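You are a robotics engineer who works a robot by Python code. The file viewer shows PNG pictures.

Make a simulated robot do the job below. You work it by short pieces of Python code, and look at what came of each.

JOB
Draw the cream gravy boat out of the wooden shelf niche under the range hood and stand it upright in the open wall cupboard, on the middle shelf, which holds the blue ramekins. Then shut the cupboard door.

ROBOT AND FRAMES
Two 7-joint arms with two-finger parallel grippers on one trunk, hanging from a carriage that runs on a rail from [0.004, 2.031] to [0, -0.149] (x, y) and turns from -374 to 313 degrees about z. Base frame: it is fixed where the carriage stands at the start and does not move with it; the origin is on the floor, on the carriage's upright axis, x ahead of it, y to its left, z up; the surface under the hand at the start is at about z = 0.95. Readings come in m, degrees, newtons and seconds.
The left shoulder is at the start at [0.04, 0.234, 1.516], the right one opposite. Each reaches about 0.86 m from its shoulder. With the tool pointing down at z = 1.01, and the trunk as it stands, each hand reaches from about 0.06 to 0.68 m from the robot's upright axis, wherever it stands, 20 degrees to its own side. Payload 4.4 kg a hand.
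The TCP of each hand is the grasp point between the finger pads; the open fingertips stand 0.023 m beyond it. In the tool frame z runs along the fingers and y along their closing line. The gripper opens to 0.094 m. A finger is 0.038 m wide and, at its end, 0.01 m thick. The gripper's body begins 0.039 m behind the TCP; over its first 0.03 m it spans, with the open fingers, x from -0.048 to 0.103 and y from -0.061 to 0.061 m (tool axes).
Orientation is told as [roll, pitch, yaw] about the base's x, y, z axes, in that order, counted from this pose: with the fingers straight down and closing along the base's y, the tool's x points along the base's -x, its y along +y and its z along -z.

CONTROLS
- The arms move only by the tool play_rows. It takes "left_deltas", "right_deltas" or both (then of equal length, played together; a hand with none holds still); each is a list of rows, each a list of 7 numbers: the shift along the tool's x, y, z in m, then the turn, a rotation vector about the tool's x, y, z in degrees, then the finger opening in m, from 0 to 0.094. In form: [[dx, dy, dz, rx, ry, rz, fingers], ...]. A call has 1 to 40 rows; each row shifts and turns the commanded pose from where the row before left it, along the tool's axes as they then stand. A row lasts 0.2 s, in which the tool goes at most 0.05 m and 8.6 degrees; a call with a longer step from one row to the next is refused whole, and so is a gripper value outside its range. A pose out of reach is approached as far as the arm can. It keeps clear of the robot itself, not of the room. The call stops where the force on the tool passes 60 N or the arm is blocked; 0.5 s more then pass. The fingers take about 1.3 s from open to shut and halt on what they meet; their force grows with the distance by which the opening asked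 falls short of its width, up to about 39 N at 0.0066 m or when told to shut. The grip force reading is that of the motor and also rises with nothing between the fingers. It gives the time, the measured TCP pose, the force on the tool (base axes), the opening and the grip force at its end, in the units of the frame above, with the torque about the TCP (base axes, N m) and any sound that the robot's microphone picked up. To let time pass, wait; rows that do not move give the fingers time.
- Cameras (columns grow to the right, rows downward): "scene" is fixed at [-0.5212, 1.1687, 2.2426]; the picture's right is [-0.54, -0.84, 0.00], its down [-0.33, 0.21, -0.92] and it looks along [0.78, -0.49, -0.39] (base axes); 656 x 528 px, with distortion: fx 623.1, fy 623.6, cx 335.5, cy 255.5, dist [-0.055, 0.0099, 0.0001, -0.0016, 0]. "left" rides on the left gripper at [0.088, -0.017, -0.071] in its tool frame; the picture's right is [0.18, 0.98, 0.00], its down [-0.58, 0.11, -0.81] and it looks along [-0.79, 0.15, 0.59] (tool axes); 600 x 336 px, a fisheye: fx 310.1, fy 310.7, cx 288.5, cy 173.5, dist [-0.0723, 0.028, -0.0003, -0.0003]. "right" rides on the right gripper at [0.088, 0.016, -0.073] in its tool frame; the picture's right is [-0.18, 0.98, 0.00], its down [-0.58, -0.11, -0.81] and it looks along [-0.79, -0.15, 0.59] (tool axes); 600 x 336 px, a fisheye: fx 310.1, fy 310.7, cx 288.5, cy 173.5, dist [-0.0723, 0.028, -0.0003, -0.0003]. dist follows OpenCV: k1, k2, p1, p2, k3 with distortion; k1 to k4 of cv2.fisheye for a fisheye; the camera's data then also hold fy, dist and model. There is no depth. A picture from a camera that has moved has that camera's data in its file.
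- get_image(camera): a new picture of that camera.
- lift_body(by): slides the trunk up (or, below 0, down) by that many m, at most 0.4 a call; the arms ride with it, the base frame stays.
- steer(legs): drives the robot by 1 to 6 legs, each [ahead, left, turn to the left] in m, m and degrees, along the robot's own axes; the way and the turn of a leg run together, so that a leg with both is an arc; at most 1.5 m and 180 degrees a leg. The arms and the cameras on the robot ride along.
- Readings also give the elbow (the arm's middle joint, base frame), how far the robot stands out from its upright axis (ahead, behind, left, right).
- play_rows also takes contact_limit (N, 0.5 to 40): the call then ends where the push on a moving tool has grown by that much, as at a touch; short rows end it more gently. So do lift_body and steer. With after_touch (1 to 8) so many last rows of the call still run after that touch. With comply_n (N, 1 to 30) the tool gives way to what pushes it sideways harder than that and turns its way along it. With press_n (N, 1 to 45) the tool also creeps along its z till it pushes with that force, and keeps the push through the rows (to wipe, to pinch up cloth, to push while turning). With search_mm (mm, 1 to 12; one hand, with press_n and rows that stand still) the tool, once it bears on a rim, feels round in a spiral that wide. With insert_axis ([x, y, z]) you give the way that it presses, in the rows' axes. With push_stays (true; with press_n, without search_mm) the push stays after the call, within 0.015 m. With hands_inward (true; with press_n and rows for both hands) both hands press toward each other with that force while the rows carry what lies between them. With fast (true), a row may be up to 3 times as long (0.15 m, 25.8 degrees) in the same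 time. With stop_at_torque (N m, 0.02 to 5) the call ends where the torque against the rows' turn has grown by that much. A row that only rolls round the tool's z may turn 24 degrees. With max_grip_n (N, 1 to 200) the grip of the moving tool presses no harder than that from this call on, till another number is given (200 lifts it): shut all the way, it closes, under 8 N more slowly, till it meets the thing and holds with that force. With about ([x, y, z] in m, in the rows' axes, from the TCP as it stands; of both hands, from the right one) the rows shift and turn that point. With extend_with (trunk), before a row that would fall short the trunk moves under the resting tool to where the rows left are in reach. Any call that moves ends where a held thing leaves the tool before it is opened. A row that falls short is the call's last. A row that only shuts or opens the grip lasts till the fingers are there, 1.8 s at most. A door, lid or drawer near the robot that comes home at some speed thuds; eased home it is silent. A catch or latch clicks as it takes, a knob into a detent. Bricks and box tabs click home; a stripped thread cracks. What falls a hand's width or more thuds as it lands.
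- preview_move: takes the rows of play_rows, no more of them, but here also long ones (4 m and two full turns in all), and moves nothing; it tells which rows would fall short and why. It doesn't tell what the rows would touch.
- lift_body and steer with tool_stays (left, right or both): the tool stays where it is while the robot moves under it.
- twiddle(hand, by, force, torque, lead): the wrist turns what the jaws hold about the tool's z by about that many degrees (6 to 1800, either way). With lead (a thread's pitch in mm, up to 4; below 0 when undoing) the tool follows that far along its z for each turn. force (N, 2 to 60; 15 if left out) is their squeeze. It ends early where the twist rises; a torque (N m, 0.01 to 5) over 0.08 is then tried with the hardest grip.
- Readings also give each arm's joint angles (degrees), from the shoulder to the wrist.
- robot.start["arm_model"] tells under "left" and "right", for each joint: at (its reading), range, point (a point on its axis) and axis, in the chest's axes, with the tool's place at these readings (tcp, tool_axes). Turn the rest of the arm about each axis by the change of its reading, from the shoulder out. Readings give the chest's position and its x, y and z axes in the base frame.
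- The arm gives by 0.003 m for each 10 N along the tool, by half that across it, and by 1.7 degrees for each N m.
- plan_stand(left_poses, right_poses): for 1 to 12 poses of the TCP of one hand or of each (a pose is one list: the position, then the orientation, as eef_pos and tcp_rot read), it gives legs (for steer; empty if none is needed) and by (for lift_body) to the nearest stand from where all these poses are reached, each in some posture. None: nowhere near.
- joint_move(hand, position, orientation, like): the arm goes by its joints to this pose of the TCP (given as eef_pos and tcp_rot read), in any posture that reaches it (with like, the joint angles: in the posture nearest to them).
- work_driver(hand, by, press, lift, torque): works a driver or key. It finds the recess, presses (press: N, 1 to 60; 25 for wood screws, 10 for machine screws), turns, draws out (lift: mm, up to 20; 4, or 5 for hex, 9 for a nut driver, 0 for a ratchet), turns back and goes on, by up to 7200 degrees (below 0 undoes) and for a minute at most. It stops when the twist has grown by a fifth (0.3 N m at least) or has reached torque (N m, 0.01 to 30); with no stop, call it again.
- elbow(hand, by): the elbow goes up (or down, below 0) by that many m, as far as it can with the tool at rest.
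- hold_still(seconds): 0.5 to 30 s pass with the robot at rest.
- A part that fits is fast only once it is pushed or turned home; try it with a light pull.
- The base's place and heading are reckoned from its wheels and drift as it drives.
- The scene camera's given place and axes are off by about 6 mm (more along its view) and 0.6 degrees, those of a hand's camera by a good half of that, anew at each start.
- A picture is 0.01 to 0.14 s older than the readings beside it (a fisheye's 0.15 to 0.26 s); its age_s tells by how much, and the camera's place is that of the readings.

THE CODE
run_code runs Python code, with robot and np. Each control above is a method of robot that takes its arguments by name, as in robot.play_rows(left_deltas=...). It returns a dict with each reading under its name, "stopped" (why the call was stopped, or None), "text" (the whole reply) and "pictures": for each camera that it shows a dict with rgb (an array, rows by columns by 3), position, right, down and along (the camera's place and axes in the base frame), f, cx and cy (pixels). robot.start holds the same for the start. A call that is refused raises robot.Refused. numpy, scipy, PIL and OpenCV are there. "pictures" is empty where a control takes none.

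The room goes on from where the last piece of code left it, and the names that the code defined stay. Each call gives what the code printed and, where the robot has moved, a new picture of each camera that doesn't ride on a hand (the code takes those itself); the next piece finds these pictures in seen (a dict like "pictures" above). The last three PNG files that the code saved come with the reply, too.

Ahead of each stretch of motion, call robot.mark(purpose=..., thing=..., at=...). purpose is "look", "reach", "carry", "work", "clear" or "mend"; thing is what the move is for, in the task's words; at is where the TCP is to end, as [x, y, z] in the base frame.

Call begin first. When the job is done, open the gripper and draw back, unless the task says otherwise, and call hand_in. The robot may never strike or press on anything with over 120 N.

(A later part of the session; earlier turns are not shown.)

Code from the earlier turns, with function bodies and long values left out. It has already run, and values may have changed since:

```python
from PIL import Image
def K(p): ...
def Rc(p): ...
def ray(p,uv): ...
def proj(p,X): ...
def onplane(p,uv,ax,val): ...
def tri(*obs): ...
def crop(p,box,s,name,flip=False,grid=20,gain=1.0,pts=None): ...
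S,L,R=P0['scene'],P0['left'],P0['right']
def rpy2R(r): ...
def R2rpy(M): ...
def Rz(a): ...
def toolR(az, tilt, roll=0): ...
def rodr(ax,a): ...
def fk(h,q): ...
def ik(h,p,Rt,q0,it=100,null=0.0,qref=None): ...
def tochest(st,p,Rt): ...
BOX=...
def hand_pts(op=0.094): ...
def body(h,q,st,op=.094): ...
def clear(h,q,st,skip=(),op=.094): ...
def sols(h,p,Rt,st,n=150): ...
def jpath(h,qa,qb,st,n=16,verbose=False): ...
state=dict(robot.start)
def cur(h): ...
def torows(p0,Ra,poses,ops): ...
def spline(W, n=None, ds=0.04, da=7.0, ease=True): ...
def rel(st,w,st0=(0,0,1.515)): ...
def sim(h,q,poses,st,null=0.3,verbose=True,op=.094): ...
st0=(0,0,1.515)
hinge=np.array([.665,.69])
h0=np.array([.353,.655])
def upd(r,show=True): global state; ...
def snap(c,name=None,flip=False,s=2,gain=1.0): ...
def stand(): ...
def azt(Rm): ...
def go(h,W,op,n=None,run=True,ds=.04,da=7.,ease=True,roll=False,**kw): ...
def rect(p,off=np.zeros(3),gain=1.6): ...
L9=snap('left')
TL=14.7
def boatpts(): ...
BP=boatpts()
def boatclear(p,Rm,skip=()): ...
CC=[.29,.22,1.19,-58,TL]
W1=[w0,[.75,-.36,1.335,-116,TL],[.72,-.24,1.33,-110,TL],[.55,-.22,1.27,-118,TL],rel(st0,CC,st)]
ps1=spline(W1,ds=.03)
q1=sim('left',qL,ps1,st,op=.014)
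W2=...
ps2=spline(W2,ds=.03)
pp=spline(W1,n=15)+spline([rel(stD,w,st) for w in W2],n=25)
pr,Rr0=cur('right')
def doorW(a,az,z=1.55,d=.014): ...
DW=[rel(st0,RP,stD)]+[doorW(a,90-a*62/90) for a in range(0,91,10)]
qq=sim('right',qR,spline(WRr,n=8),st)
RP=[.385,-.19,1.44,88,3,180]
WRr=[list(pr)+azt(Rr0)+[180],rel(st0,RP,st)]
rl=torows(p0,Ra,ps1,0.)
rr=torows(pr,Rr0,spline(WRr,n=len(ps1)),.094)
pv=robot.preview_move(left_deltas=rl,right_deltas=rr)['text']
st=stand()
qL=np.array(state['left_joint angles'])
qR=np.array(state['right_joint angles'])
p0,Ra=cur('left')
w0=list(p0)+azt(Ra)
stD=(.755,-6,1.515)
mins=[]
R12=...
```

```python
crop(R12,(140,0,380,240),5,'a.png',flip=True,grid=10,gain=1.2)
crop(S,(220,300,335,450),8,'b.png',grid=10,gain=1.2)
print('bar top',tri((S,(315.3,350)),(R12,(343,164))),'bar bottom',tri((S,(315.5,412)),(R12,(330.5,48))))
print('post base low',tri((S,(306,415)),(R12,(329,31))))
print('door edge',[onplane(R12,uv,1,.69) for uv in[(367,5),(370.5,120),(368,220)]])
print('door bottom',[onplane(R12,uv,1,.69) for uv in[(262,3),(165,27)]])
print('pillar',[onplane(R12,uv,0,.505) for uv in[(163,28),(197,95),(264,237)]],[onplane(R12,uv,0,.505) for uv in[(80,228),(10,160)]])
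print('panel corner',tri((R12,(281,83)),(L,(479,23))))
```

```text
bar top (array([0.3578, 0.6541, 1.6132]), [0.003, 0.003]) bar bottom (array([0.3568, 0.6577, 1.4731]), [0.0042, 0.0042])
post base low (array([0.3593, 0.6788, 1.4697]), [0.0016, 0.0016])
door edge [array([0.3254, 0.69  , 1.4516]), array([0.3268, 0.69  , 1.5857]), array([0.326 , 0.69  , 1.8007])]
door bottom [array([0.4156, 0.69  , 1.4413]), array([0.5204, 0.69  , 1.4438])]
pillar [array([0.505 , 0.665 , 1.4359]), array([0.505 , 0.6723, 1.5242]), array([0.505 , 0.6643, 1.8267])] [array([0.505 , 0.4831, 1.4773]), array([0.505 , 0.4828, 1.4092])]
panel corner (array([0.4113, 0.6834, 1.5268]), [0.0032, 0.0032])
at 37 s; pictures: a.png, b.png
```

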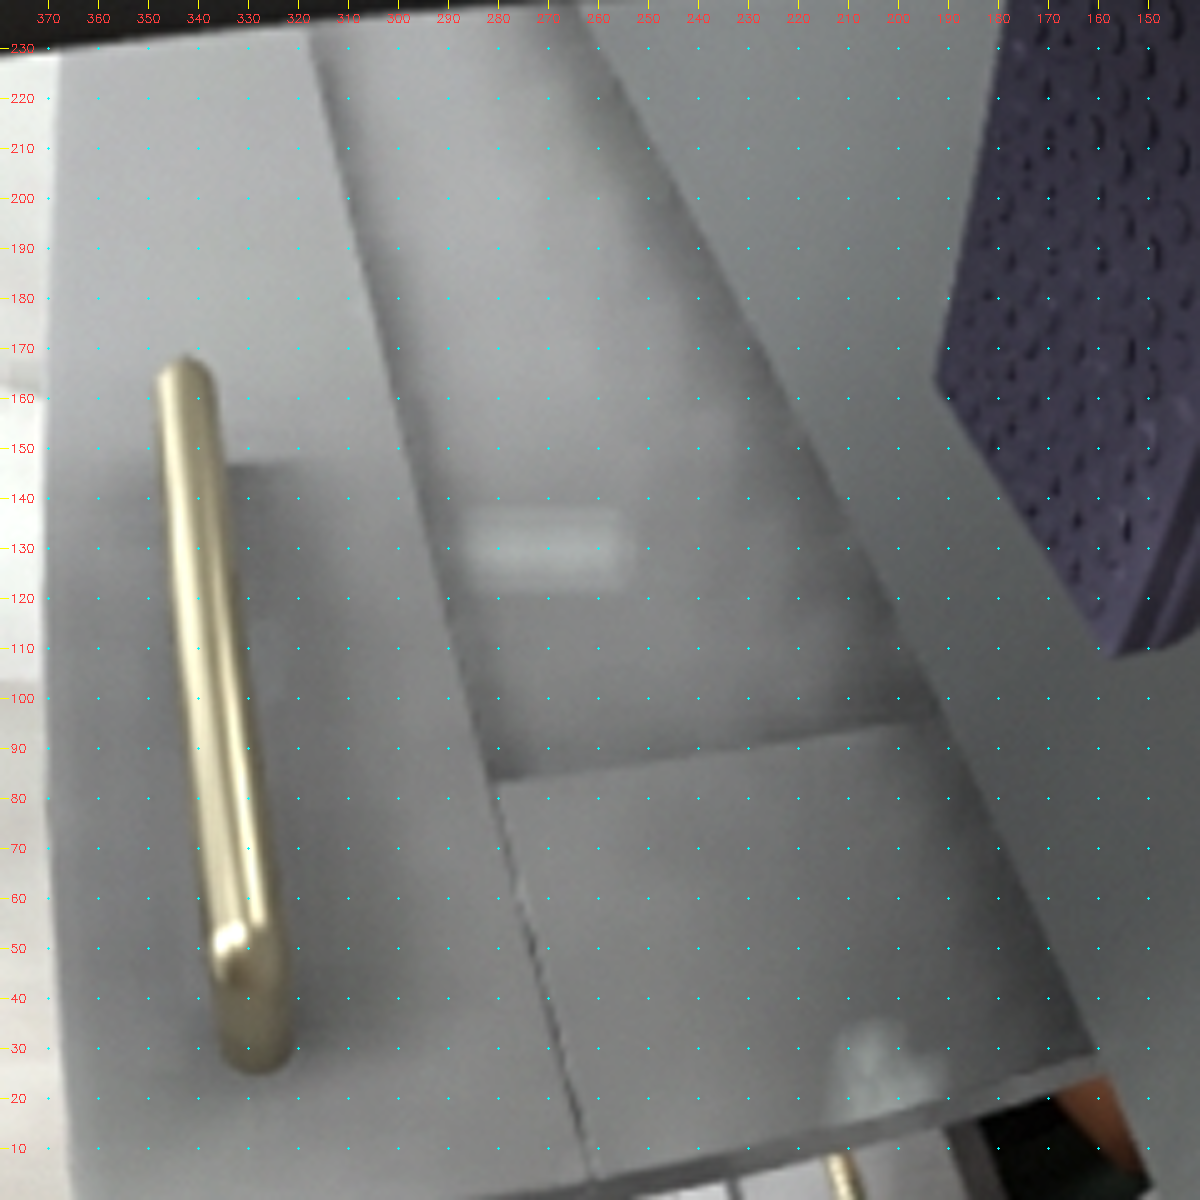

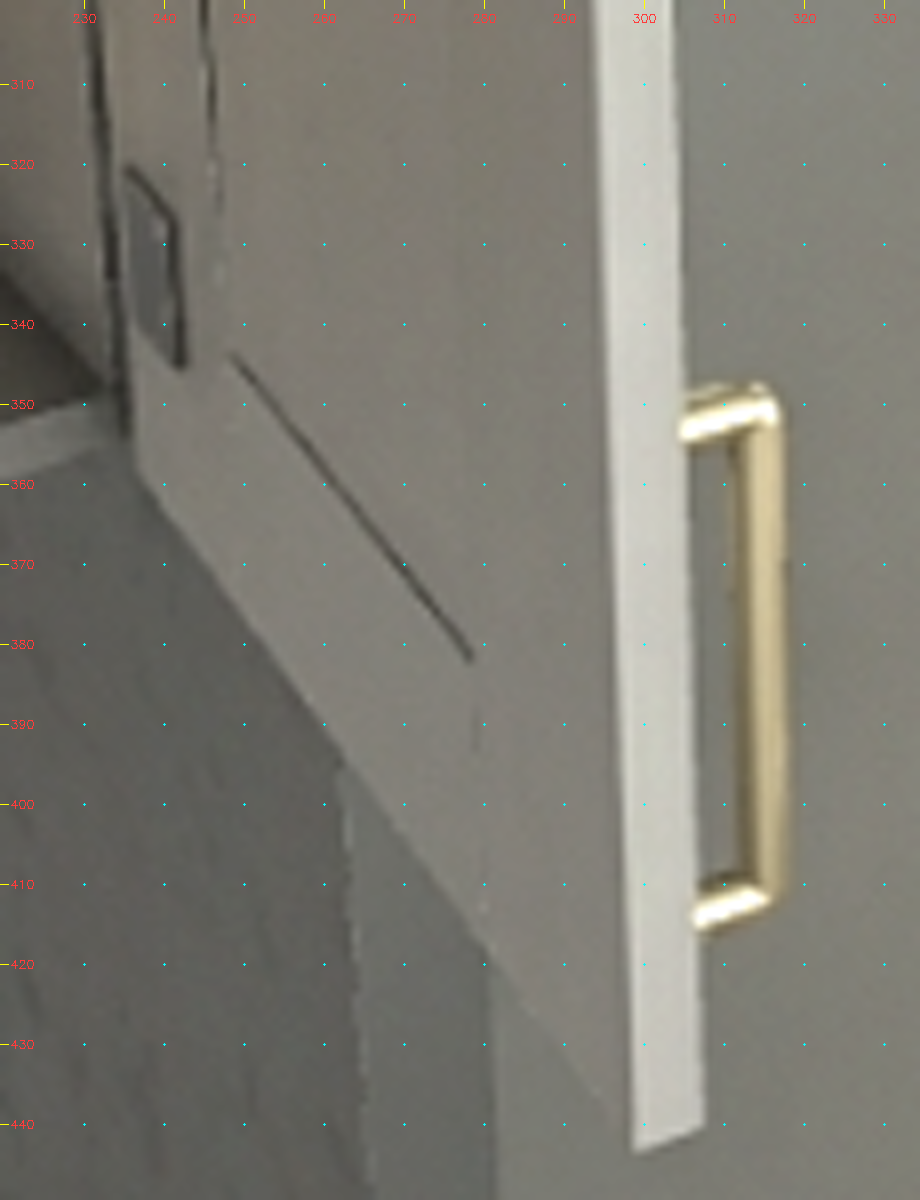

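```python
BOX['door']=([.322,.675,1.435],[.67,.708,2.5])
st=stand();qL=np.array(state['left_joint angles']);p0,Ra=cur('left');w0=list(p0)+azt(Ra)
W2=[[.45,.99,1.40,-58,TL],[.475,.985,1.68,-55,TL],[.475,.92,1.855,-37,TL],[.53,.835,1.875,-16,TL]]
ps=go('left',W2,0.0,run=False,ds=.03,da=5)
bc=[boatclear(*p) for p in ps];print(bc)
if min(bc)[0]>.035:
    robot.mark(purpose='carry',thing='cream gravy boat',at=W2[-1][:3])
    go('left',W2,0.0,ds=.03,da=5)
    L13=snap('left','a.png',gain=1.2);S13=snap('scene');crop(S13,(20,100,340,330),4,'b.png')
```

```text
31 every row is in reach
0 [0.32 0.93 1.19] [-33.  30.   7. 131. -87.  48. -67.] 0.0 [-0.06  1.17  1.23] (0.198, 'counter', 'hand')
3 [0.37 0.96 1.25] [-25.  37.  11. 131. -87.  48. -54.] 0.0 [-0.01  1.2   1.23] (0.241, 'door', 'hand')
6 [0.42 0.98 1.32] [-15.  44.  14. 131. -86.  49. -41.] 0.0 [0.06 1.23 1.25] (0.188, 'door2', 'hand')
9 [0.45 0.99 1.4 ] [ -4.  53.  14. 131. -85.  49. -27.] 0.0 [0.11 1.26 1.3 ] (0.159, 'door2', 'hand')
12 [0.46 0.99 1.49] [ 10.  63.  10. 131. -82.  49. -14.] 0.0 [0.16 1.29 1.36] (0.147, 'door2', 'hand')
15 [0.47 0.99 1.58] [ 34.  70.  -2. 127. -78.  51.  -5.] 0.0 [0.2  1.3  1.43] (0.139, 'door2', 'hand')
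18 [0.47 0.99 1.67] [ 62.  67. -16. 120. -77.  61.   4.] 0.0 [0.25 1.29 1.47] (0.137, 'door2', 'hand')
21 [0.48 0.97 1.76] [ 86.  60. -28. 113. -83.  70.  14.] 0.0 [0.3  1.26 1.53] (0.14, 'door2', 'hand')
24 [0.48 0.93 1.84] [108.  52. -42. 106. -93.  77.  27.] 0.0 [0.32 1.22 1.61] (0.152, 'door2', 'hand')
27 [0.5  0.88 1.87] [ 121.   43.  -59.  102. -107.   80.   43.] 0.0 [0.33 1.18 1.68] (0.118, 'door', 'hand')
30 [0.53 0.84 1.88] [ 128.   36.  -71.   96. -114.   80.   52.] 0.0 [0.33 1.14 1.72] (0.072, 'door', 'hand')
[(0.108, 'sideL'), (0.1, 'sideL'), (0.093, 'sideL'), (0.092, 'sideL'), (0.097, 'sideL'), (0.105, 'pilL'), (0.114, 'sideL'), (0.105, 'door'), (0.1, 'door'), (0.1, 'door'), (0.1, 'door'), (0.101, 'door'), (0.098, 'cb'), (0.101, 'cb'), (0.101, 'door'), (0.101, 'door'), (0.101, 'door'), (0.101, 'door'), (0.099, 'cm'), (0.09, 'cm'), (0.085, 'cm'), (0.084, 'cm'), (0.082, 'cm'), (0.08, 'cm'), (0.086, 'cm'), (0.082, 'door'), (0.077, 'cm'), (0.064, 'cm'), (0.053, 'cm'), (0.048, 'cm'), (0.046, 'cm')]
31 every row is in reach
clock: 44.0
left_eef_pos: [0.5295, 0.8351, 1.873]
left_tcp_rot: [1.4, 75.0, 164.9]
left_ft_force: [0.6, -0.4, -4.3]
left_ft_torque: [0.12, 0.46, 0.02]
left_opening: 0.0136
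left_grasp_force: 39.0
left_joint angles: [114.2, 29.7, -49.3, 96.0, -124.9, 93.9, 44.6]
left_elbow: [0.3779, 1.0951, 1.6693]
right_eef_pos: [0.3636, 0.5073, 1.4424]
right_tcp_rot: [0.9, -86.8, 80.8]
right_ft_force: [-0.9, -0.8, -0.2]
right_ft_torque: [0.01, -0.02, -0.02]
right_opening: 0.0939
right_grasp_force: 0.0
right_joint angles: [110.0, 73.4, -125.2, 128.5, 12.0, 35.4, 66.7]
right_elbow: [0.1056, 0.1375, 1.5427]
left joints allow a turn about the tool's z of: [230.0, -150.0]
trunk travel left (down, up): [-0.653, 0.117]
robot x, y, heading: [-0.0032, 0.7397, -6.3]
stands out: [0.544, 0.094, 0.482, 0.663]
chest position: [0.0018, 0.7356, 1.5144]
chest axes: [[0.9944, -0.1057, -0.0003], [0.1057, 0.9944, -0.0001], [0.0003, 0.0, 1.0]]
at 44 s; pictures: scene, a.png, b.png
```

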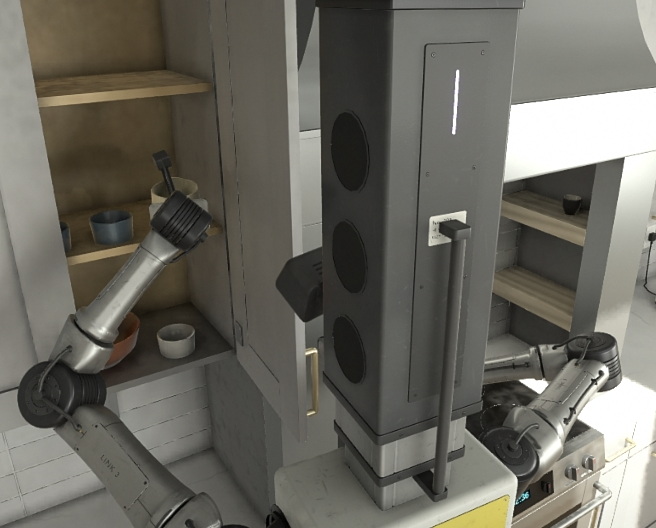

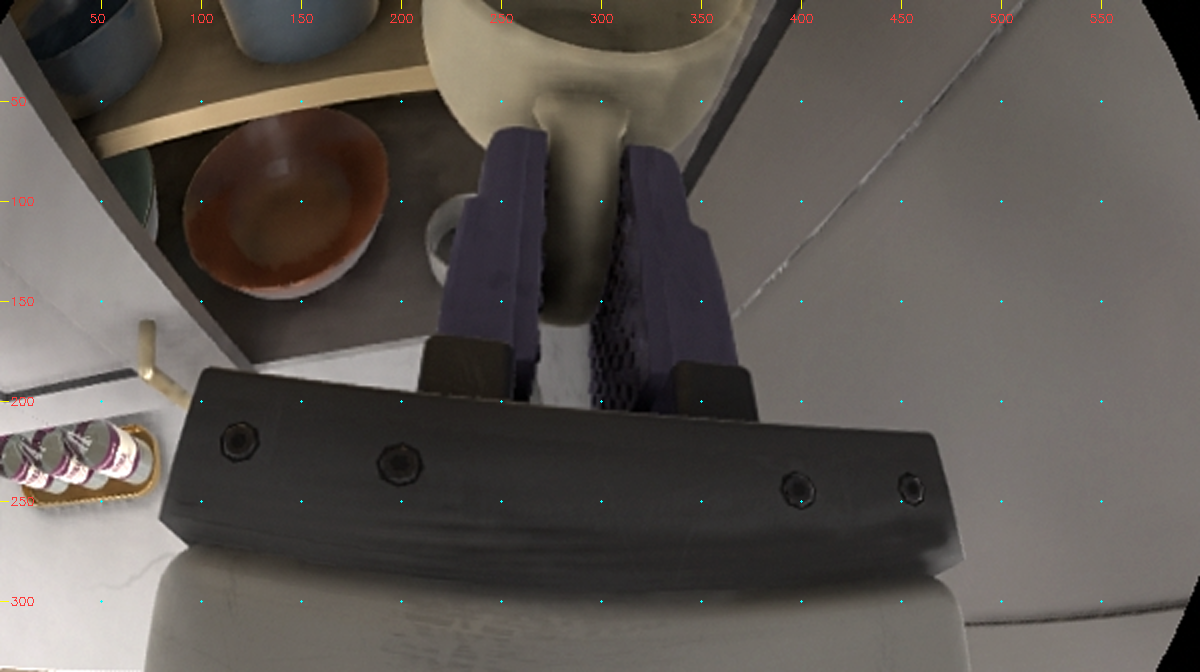

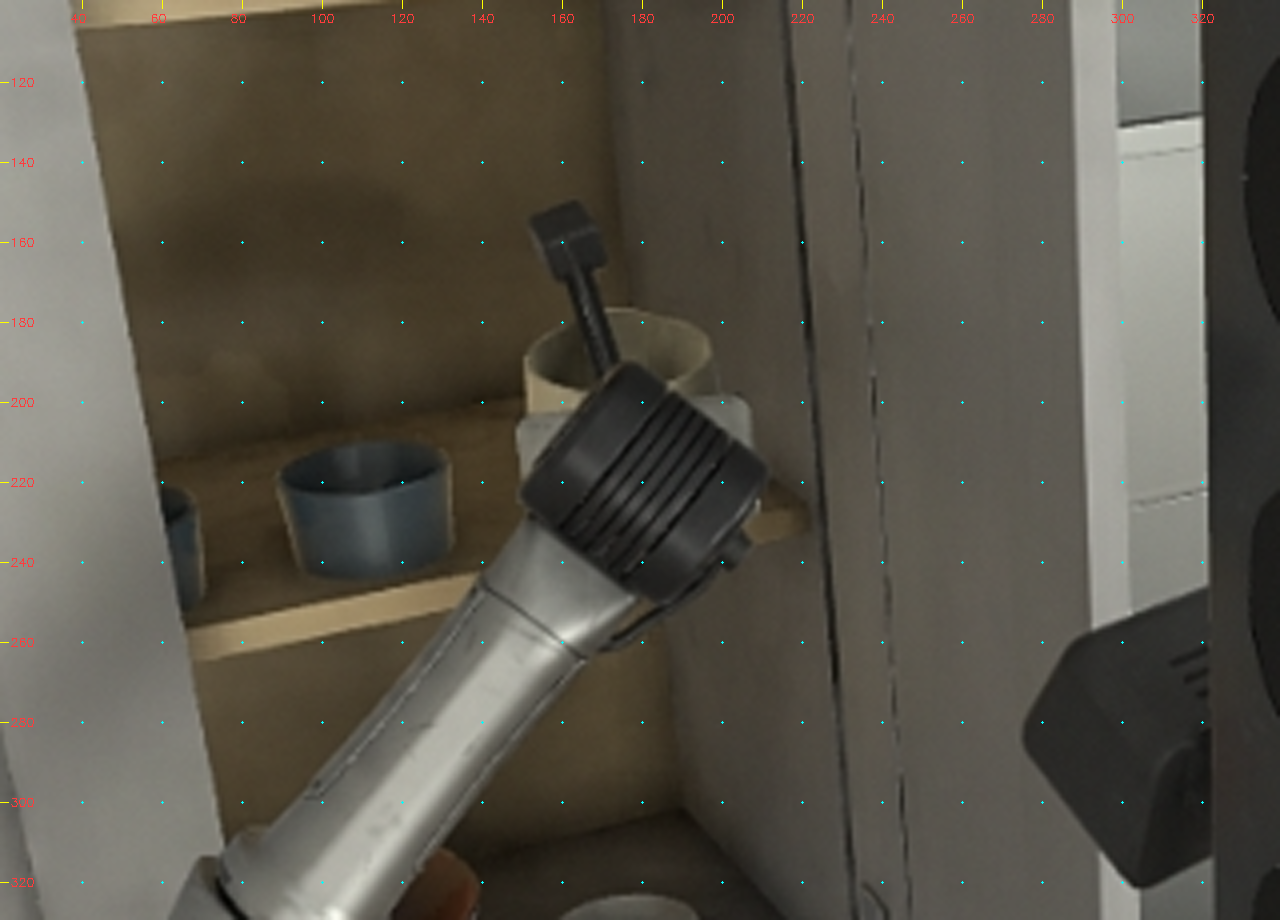

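```python
p,Rm=cur('left')
print('cam in scene',proj(S13,L13['position']),'wrist',proj(S13,p-.162*Rm[:,2]))
crop(L13,(30,0,230,110),6,'a.png',grid=10,gain=1.4)
def edge(p1,uv1,p2,uv2):
    (o1,d1),(o2,d2)=ray(p1,uv1),ray(p2,uv2)
    t=np.linalg.solve(np.c_[d1[[0,2]],-d2[[0,2]]],(o2-o1)[[0,2]]);return o1+d1*t[0],o2+d2*t[1]
print('shelf top edge',edge(S,(120,246.5),L13,(160,40)))
print('bottom front',edge(S,(160,369.5),L13,(170,175)))
for z in(1.76,1.77):
    print(z,'ramekin base',[np.round(onplane(L13,uv,2,z),3) for uv in[(122,25),(145,31),(170,23),(186,5)]])
print('wall front edge',[np.round(onplane(L13,uv,0,.68),3) for uv in[(388,2),(398,2),(345,80),(349,90)]])
print('closed door edge',[np.round(onplane(L13,uv,0,x),3) for uv,x in[((30,38),.68),((20,55),.66),((125,178),.68)]])
print('closed handle',tri((S,(66,345)),(L13,(73,163))),tri((S,(78,402)),(L13,(73,186))))
print('boat width',onplane(S13,(150.5,192),2,1.9),onplane(S13,(197.5,188),2,1.9),onplane(S13,(175,177),2,1.9))
```

```text
cam in scene [[165.3753 161.8521]] wrist [[182.6986 217.2545]]
shelf top edge (array([0.7346, 0.9064, 1.748 ]), array([0.7346, 0.9023, 1.748 ]))
bottom front (array([0.7013, 0.8658, 1.4481]), array([0.7013, 0.9384, 1.4481]))
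1.76 ramekin base [array([0.759, 0.946, 1.76 ]), array([0.741, 0.918, 1.76 ]), array([0.747, 0.89 , 1.76 ]), array([0.776, 0.873, 1.76 ])]
1.77 ramekin base [array([0.747, 0.942, 1.77 ]), array([0.729, 0.915, 1.77 ]), array([0.735, 0.889, 1.77 ]), array([0.763, 0.872, 1.77 ])]
wall front edge [array([0.68 , 0.7  , 1.837]), array([0.68 , 0.689, 1.839]), array([0.68 , 0.7  , 1.714]), array([0.68 , 0.686, 1.692])]
closed door edge [array([0.68 , 1.003, 1.839]), array([0.66 , 1.005, 1.841]), array([0.68 , 1.007, 1.521])]
closed handle (array([0.6799, 1.0608, 1.5931]), [0.0115, 0.0115]) (array([0.6666, 1.0846, 1.4891]), [0.0428, 0.0428])
boat width [0.5855 0.8693 1.9   ] [0.5621 0.7872 1.9   ] [0.6572 0.798  1.9   ]
at 44 s; pictures: a.png
```

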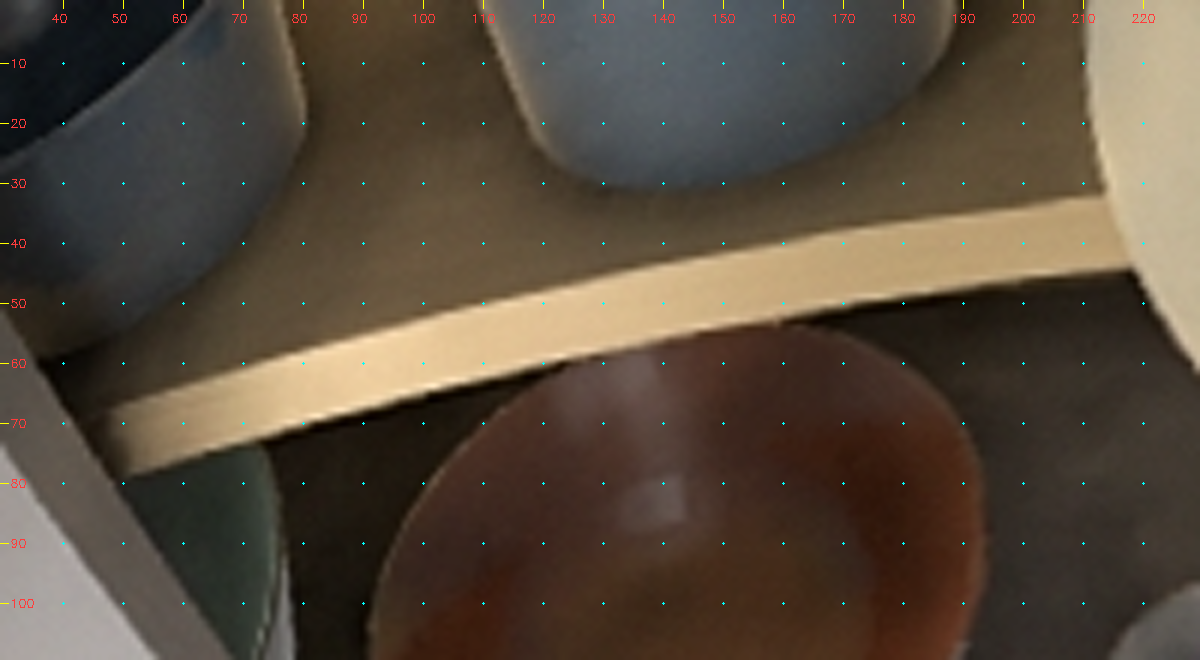

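```python
W3=[[.62,.798,1.862,-6,TL],[.725,.782,1.848,-2,TL]]
robot.mark(purpose='carry',thing='cream gravy boat',at=[.725,.782,1.824])
go('left',W3,0.0,ds=.022,da=4)
L14=snap('left','a.png',gain=1.3);S14=snap('scene');crop(S14,(20,100,340,330),4,'b.png')
```

```text
12 every row is in reach
clock: 47.4
left_eef_pos: [0.728, 0.7819, 1.8527]
left_tcp_rot: [-0.4, 75.7, 177.9]
left_ft_force: [-0.4, 0.1, -4.0]
left_ft_torque: [0.0, 0.43, 0.0]
left_opening: 0.0136
left_grasp_force: 39.0
left_joint angles: [114.1, 11.0, -61.3, 53.5, -142.7, 73.7, 39.6]
left_elbow: [0.4018, 0.9756, 1.6807]
right_eef_pos: [0.3636, 0.5073, 1.4425]
right_tcp_rot: [0.7, -86.8, 81.0]
right_ft_force: [0.0, -0.1, 0.4]
right_ft_torque: [0.03, 0.01, -0.01]
right_opening: 0.0939
right_grasp_force: 0.0
right_joint angles: [110.0, 73.4, -125.2, 128.5, 12.0, 35.4, 66.7]
right_elbow: [0.1056, 0.1375, 1.5427]
left joints allow a turn about the tool's z of: [220.0, -140.0]
trunk travel left (down, up): [-0.653, 0.117]
robot x, y, heading: [-0.0032, 0.7397, -6.3]
stands out: [0.744, 0.094, 0.363, 0.663]
chest position: [0.0018, 0.7356, 1.5145]
chest axes: [[0.9944, -0.1057, -0.0003], [0.1057, 0.9944, -0.0001], [0.0003, 0.0001, 1.0]]
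at 47 s; pictures: scene, a.png, b.png
```

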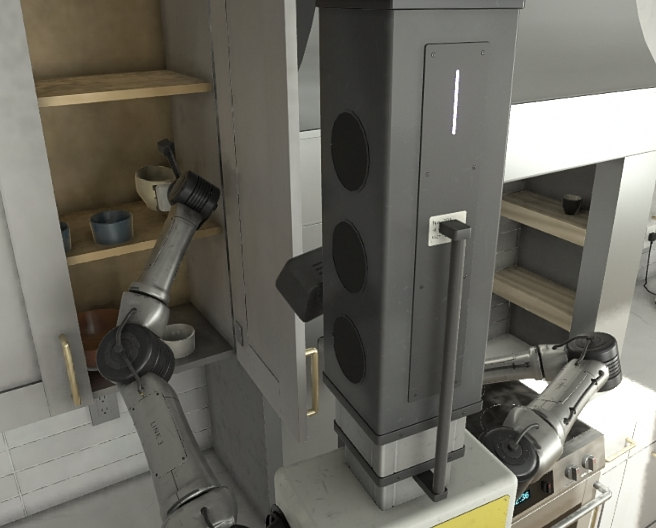

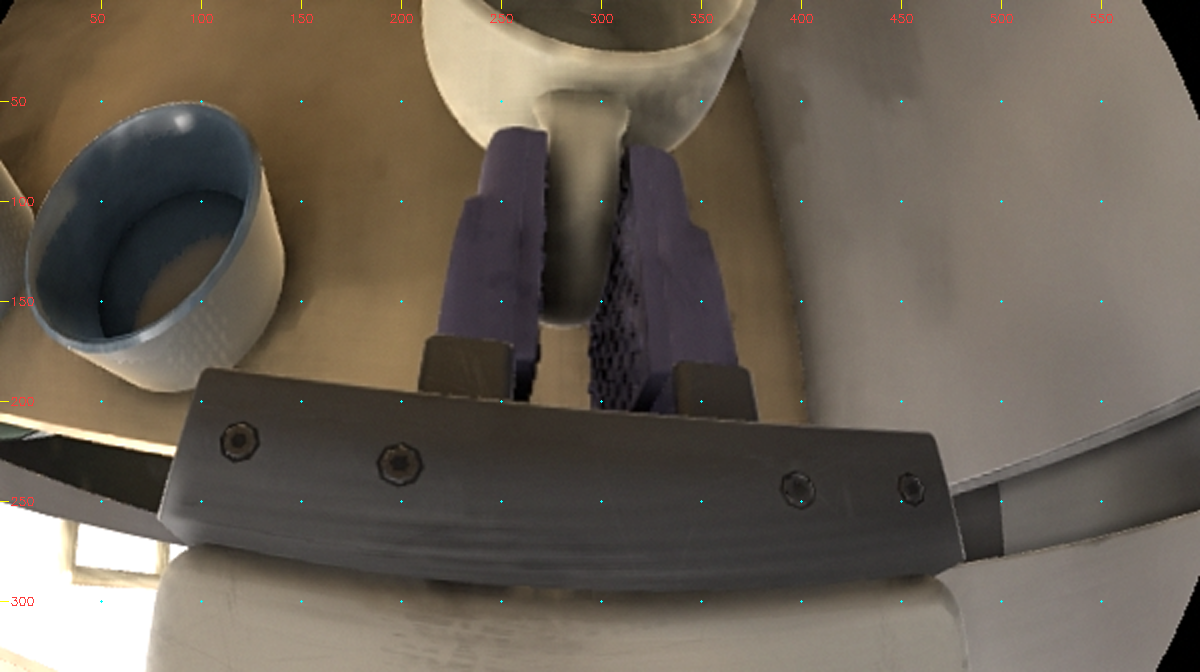

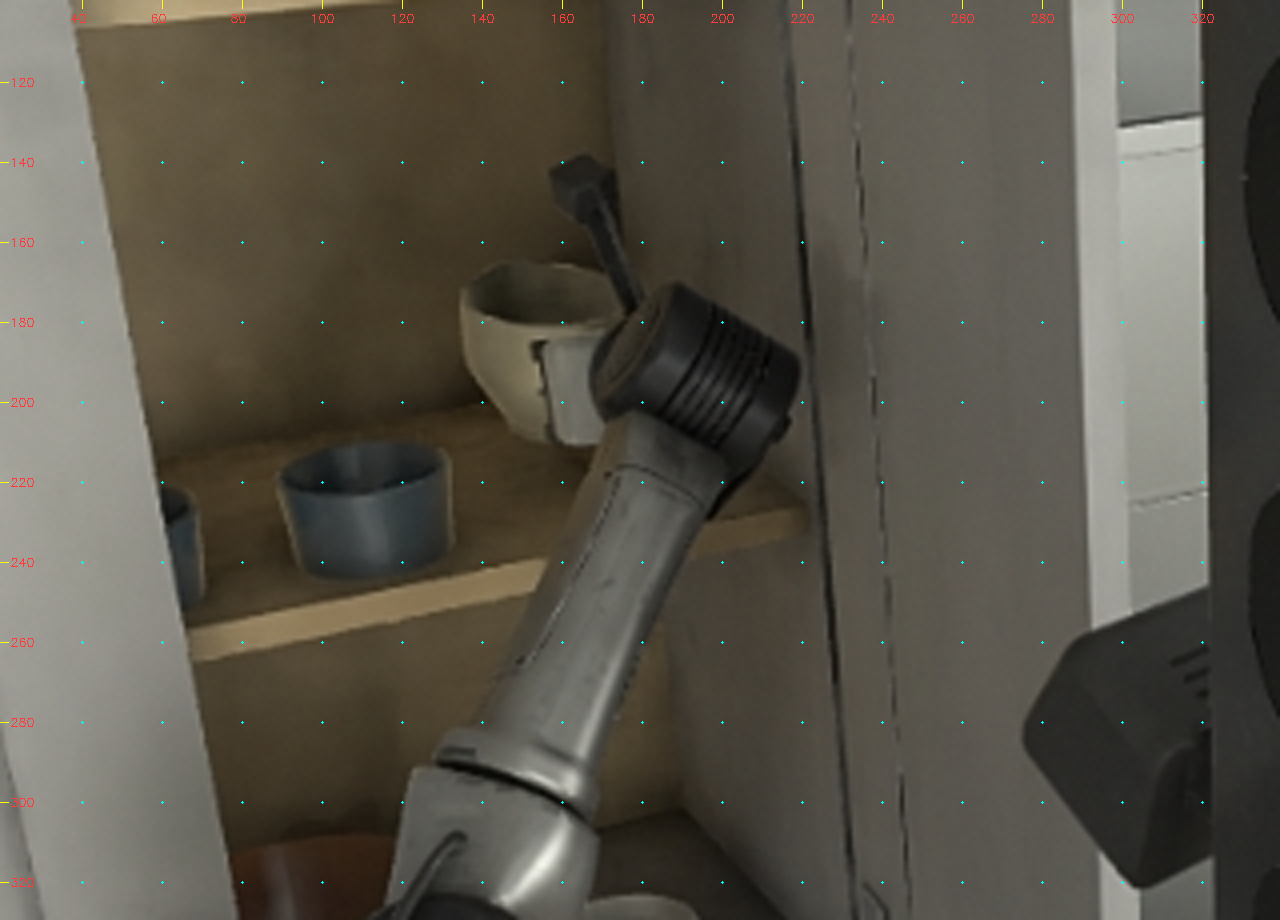

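```python
e=edge(L13,(160,40),L14,(50,215));print('shelf edge',e)
zs=e[0][2]
print('wall',onplane(L14,(400,160),2,zs),'ramekin',onplane(L14,(142,135),2,zs))
p,Rm=cur('left')
if 1.75<zs<1.775:
    zt=zs+.060-.006
    n=int(np.ceil((p[2]-zt)/.003))
    dz=Rm.T@np.array([0,0,(zt-p[2])/n])
    upd(robot.play_rows(left_deltas=[[float(v) for v in dz]+[0,0,0,0.0]]*n,contact_limit=3.0))
    L15=snap('left','a.png',gain=1.3)
```

```text
shelf edge (array([0.711 , 0.8987, 1.7701]), array([0.711 , 0.9343, 1.7701]))
wall [0.7747 0.6824 1.7701] ramekin [0.7759 0.8712 1.7701]
clock: 50.1
left_eef_pos: [0.7266, 0.7827, 1.8241]
left_tcp_rot: [-0.9, 76.0, 177.3]
left_ft_force: [0.6, 0.2, -1.6]
left_ft_torque: [-0.03, 0.25, 0.0]
left_opening: 0.0136
left_grasp_force: 38.9
left_joint angles: [111.0, 13.7, -62.2, 60.3, -144.3, 74.8, 43.2]
left_elbow: [0.4092, 0.9911, 1.6635]
right_eef_pos: [0.3637, 0.5073, 1.4424]
right_tcp_rot: [0.8, -86.8, 80.9]
right_ft_force: [-0.1, 1.1, -0.1]
right_ft_torque: [-0.02, 0.01, 0.01]
right_opening: 0.0939
right_grasp_force: 0.0
right_joint angles: [110.0, 73.4, -125.2, 128.5, 12.0, 35.4, 66.7]
right_elbow: [0.1056, 0.1375, 1.5427]
left joints allow a turn about the tool's z of: [230.0, -140.0]
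trunk travel left (down, up): [-0.652, 0.118]
robot x, y, heading: [-0.0032, 0.7397, -6.3]
stands out: [0.743, 0.094, 0.38, 0.663]
chest position: [0.0019, 0.7356, 1.5144]
chest axes: [[0.9944, -0.1057, -0.0001], [0.1057, 0.9944, 0.0], [0.0001, 0.0, 1.0]]
stopped in row 10 (left hand): the force on the tool changed by as much as was asked; the commanded pose now lies on the row's line, as far along as the tool got
at 50 s; pictures: scene, a.png
```

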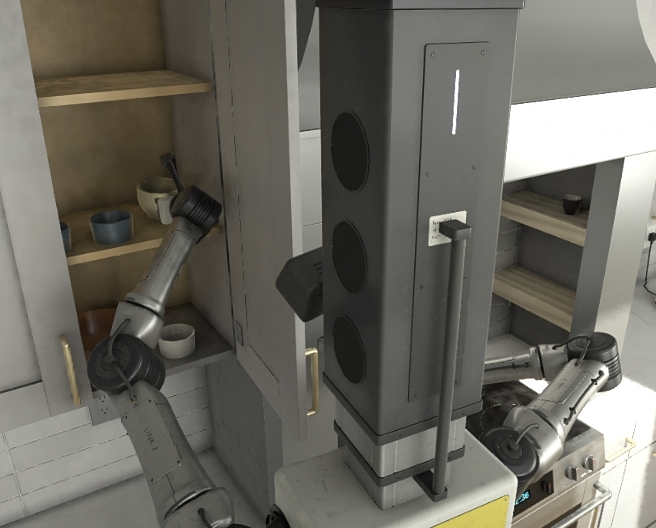

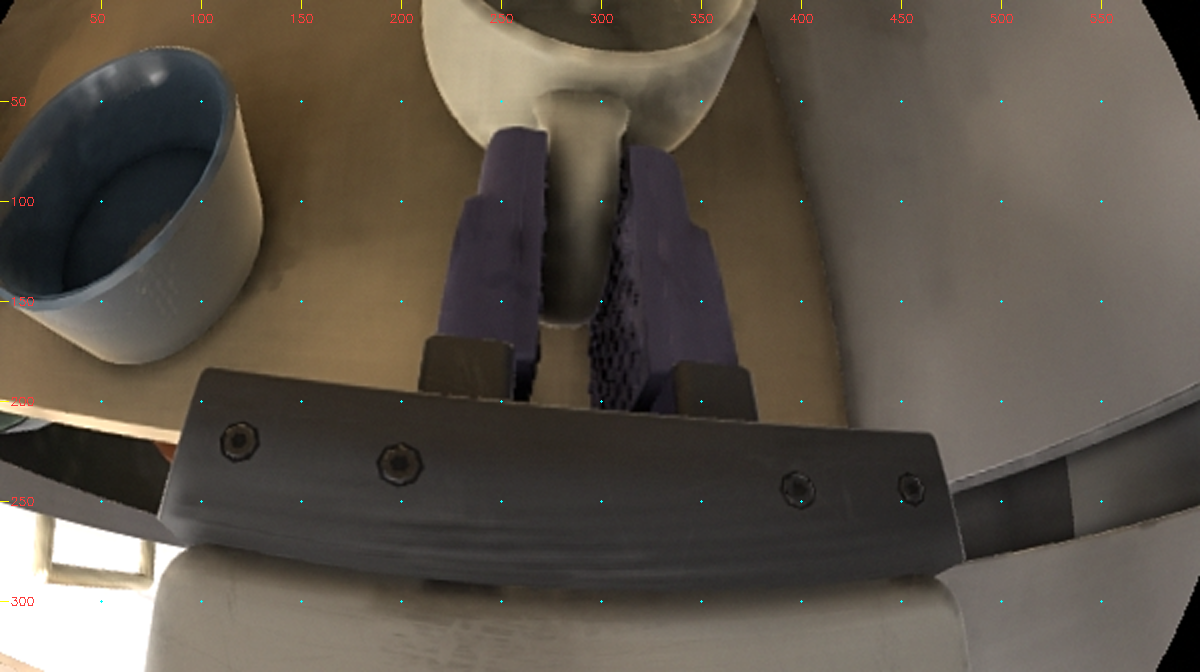

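```python
robot.mark(purpose='clear',thing='cream gravy boat',at=[.44,1.14,1.80])
r=upd(robot.play_rows(left_deltas=[[0,0,0,0,0,0,0.04]]),False);print({k:r[k] for k in r if k.startswith('left_')},r['stopped'],[k for k in r if 'sound' in k])
L16=snap('left','a.png',gain=1.3)
W4=[[.63,.79,1.835,-3,TL],[.51,.88,1.84,-14,TL],[.44,1.14,1.80,-27,TL]]
psL=go('left',W4,.04,run=False)
```

```text
{'left_eef_pos': [0.7275, 0.7816, 1.8234], 'left_tcp_rot': [-1.9, 75.5, 176.4], 'left_ft_force': [0.0, -0.3, 0.3], 'left_mean force': [0.17, 0.0, -0.34], 'left_ft_torque': [-0.03, 0.02, 0.01], 'left_opening': 0.0404, 'left_grasp_force': 0.0, 'left_joint angles': [111.1, 13.5, -62.2, 59.9, -144.0, 75.0, 42.8], 'left_elbow': [0.4136, 0.991, 1.6642]} None []
16 every row is in reach
0 [0.72 0.78 1.83] [ 115.   16.  -71.   62. -137.   74.   48.] 0.0 [0.4  1.   1.68] (0.014, 'door', 'hand')
3 [0.62 0.79 1.84] [ 127.   27.  -83.   85. -125.   79.   61.] 0.0 [0.36 1.07 1.73] (0.025, 'door', 'hand')
6 [0.53 0.86 1.84] [ 132.   42.  -80.  104. -114.   79.   59.] 0.0 [0.31 1.17 1.72] (0.093, 'door', 'hand')
9 [0.47 0.96 1.83] [ 130.   59.  -71.  111. -102.   76.   46.] 0.0 [0.26 1.25 1.66] (0.152, 'door2', 'hand')
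12 [0.45 1.07 1.82] [124.  74. -63. 111. -89.  73.  27.] 0.0 [0.2 1.3 1.6] (0.173, 'door2', 'hand')
15 [0.44 1.14 1.8 ] [118.  82. -58. 106. -80.  72.  13.] 0.0 [0.16 1.32 1.57] (0.177, 'door2', 'hand')
at 52 s; pictures: scene, a.png
```

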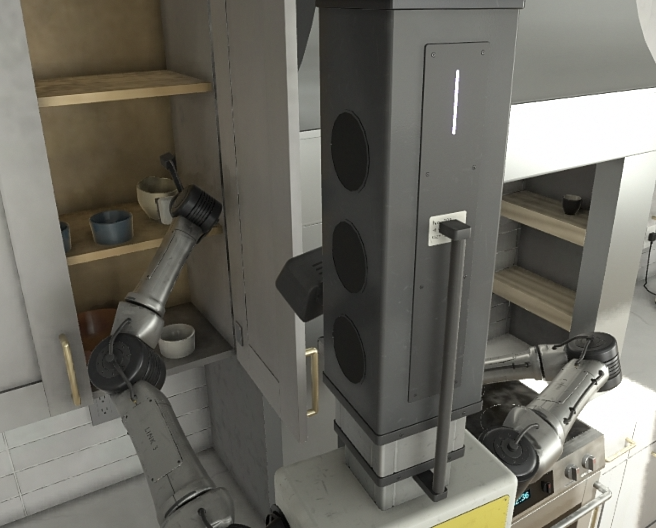

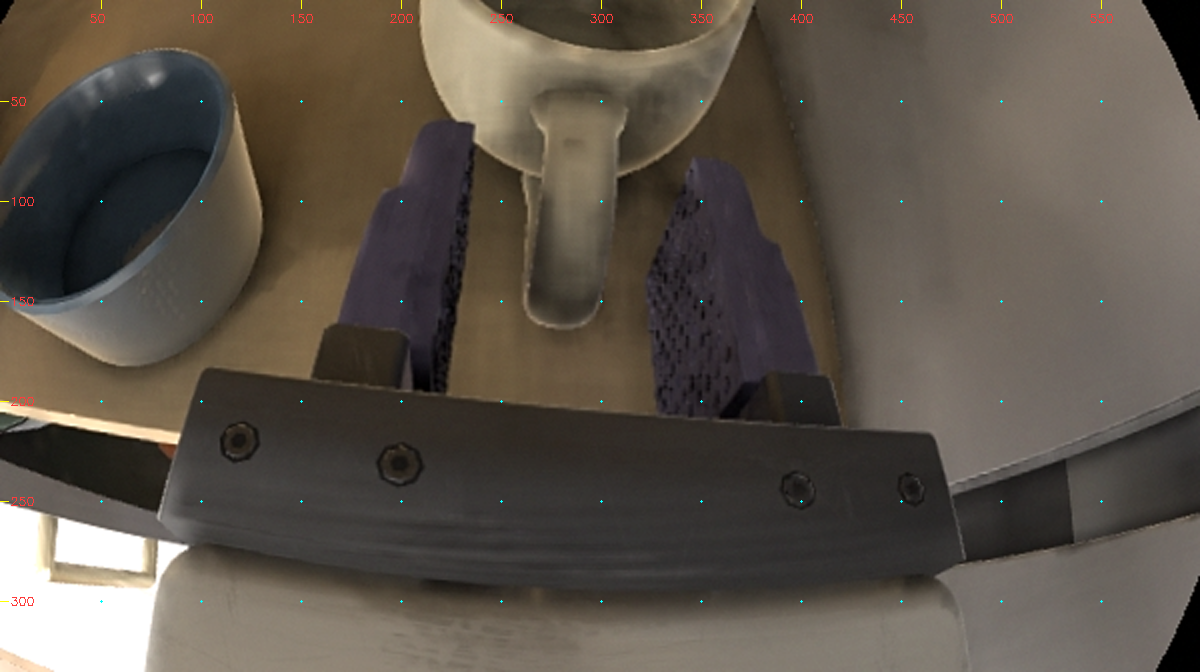

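```python
W4=[[.63,.787,1.835,-3,TL],[.51,.88,1.84,-14,TL],[.45,1.16,1.78,-27,TL]]
robot.mark(purpose='clear',thing='cream gravy boat',at=W4[-1][:3])
n=17
go('left',W4,[.04]*4+list(np.linspace(.05,.094,6))+[.094]*(n-10),n=n)
L17=snap('left','a.png',gain=1.1);S17=snap('scene');crop(S17,(20,100,340,450),3,'b.png');R17=snap('right')
```

```text
17 every row is in reach
clock: 55.6
left_eef_pos: [0.4488, 1.162, 1.7786]
left_tcp_rot: [-0.2, 75.6, 153.3]
left_ft_force: [-0.3, 0.4, -0.3]
left_ft_torque: [0.0, 0.02, -0.01]
left_opening: 0.0943
left_grasp_force: 0.0
left_joint angles: [81.6, 81.5, -20.0, 106.4, -82.3, 74.1, 9.7]
left_elbow: [0.1741, 1.3228, 1.5353]
right_eef_pos: [0.3638, 0.5073, 1.4425]
right_tcp_rot: [0.5, -86.8, 81.3]
right_ft_force: [-0.6, -0.2, 0.0]
right_ft_torque: [0.0, -0.02, -0.02]
right_opening: 0.0939
right_grasp_force: 0.1
right_joint angles: [110.0, 73.4, -125.2, 128.5, 12.0, 35.4, 66.7]
right_elbow: [0.1056, 0.1375, 1.5427]
left joints allow a turn about the tool's z of: [180.0, -160.0]
trunk travel left (down, up): [-0.652, 0.118]
robot x, y, heading: [-0.0032, 0.7397, -6.3]
stands out: [0.445, 0.094, 0.673, 0.663]
chest position: [0.002, 0.7356, 1.5145]
chest axes: [[0.9944, -0.1057, 0.0], [0.1057, 0.9944, 0.0], [0.0, 0.0, 1.0]]
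at 56 s; pictures: scene, a.png, b.png
```

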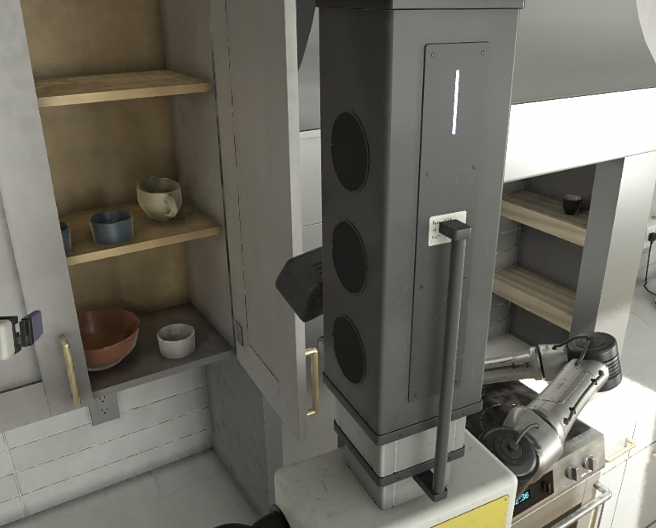

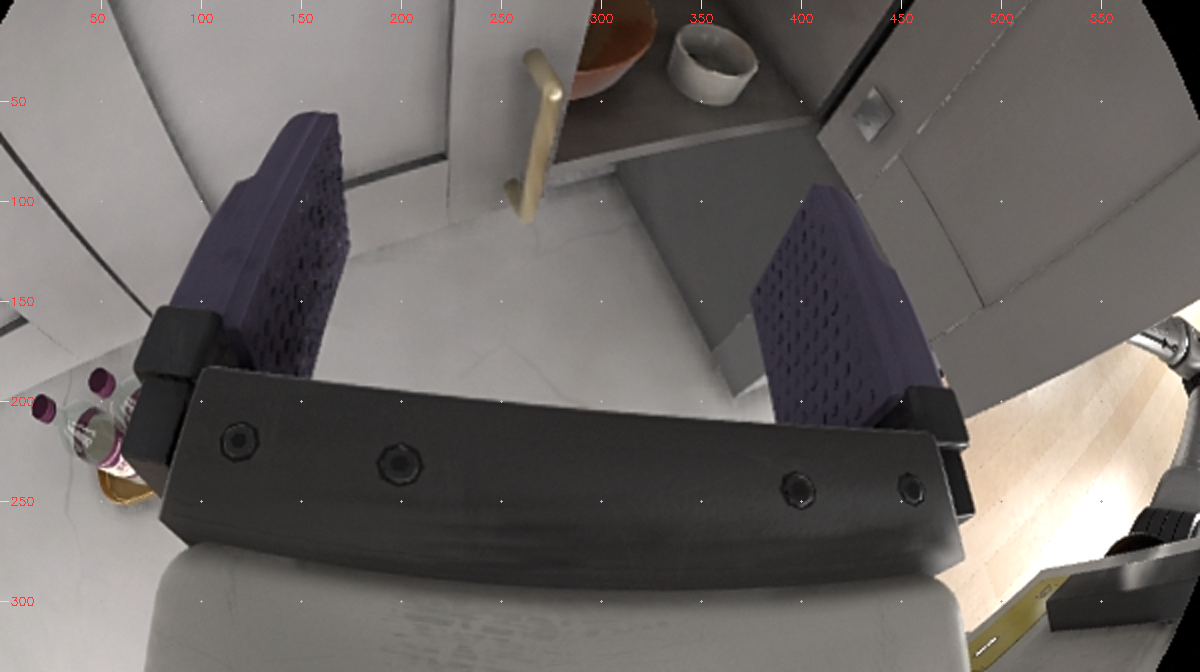

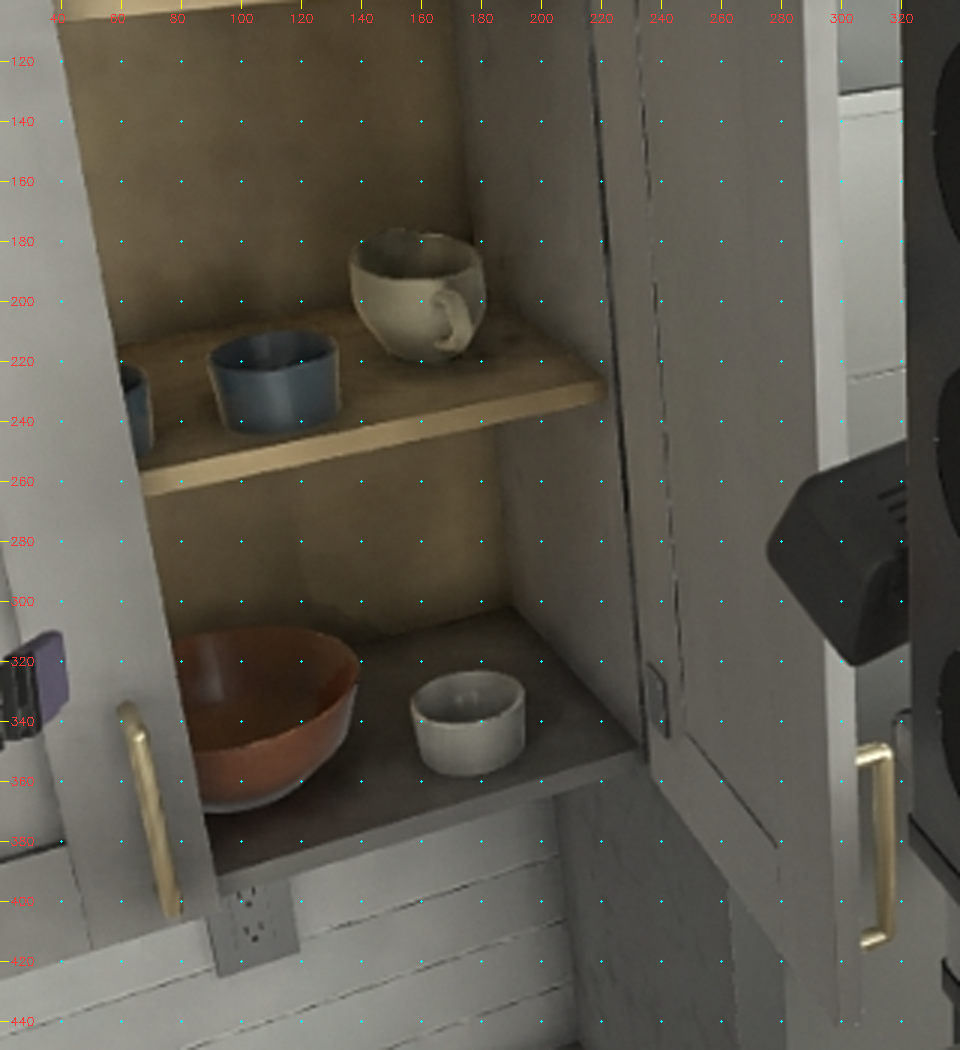

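```python
Sc=dict(S);Sc['position']=np.array(S['position'])+[0,-.004,.007]
print('nb bar top',tri((Sc,(66,344)),(L17,(276.5,46))),'bottom',tri((Sc,(77.5,402)),(L17,(263.5,106))))
print('nb post base',tri((Sc,(62,336.5)),(L17,(266,29))))
print('nb door btm corner',tri((Sc,(93,403)),(L17,(274,97))))
print('door hinge btm corner',tri((Sc,(236.5,358)),(L17,(408.5,67))))
print('carcass corner',tri((Sc,(233,348.5)),(L17,(406.5,57.5))))
for z in (1.44,1.445):
  print(z,'door tip',onplane(Sc,(299,443),2,z),onplane(Sc,(307.5,440.5),2,z),'hinge',onplane(Sc,(236.5,358),2,z),onplane(L17,(408.5,67),2,z),'nb',onplane(Sc,(93,403),2,z),onplane(L17,(274,97),2,z),onplane(L17,(180,127),2,z))
print('tip edge',tri((Sc,(296,340)),(L17,(540,181))))
crop(L17,(230,0,460,130),5,'a.png',grid=10,gain=1.3)
```

```text
nb bar top (array([0.656 , 1.0505, 1.6059]), [0.0004, 0.0004]) bottom (array([0.6552, 1.0512, 1.4671]), [0.0004, 0.0004])
nb post base (array([0.6901, 1.0516, 1.6064]), [0.0003, 0.0003])
nb door btm corner (array([0.6862, 1.0165, 1.4336]), [0.0017, 0.0017])
door hinge btm corner (array([0.6868, 0.6795, 1.4351]), [0.0027, 0.0027])
carcass corner (array([0.7057, 0.6797, 1.4501]), [0.0011, 0.0011])
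1.44 door tip [0.3306 0.708  1.44  ] [0.3281 0.6904 1.44  ] hinge [0.6755 0.6851 1.44  ] [0.6861 0.6814 1.44  ] nb [0.6752 1.0191 1.44  ] [0.6831 1.0173 1.44  ] [0.6792 1.1886 1.44  ]
1.445 door tip [0.3253 0.7108 1.445 ] [0.3229 0.6933 1.445 ] hinge [0.6681 0.6881 1.445 ] [0.683  0.6872 1.445 ] nb [0.6678 1.02   1.445 ] [0.68   1.0194 1.445 ] [0.6761 1.1887 1.445 ]
tip edge (array([0.3434, 0.71  , 1.6371]), [0.0258, 0.0258])
at 56 s; pictures: a.png
```

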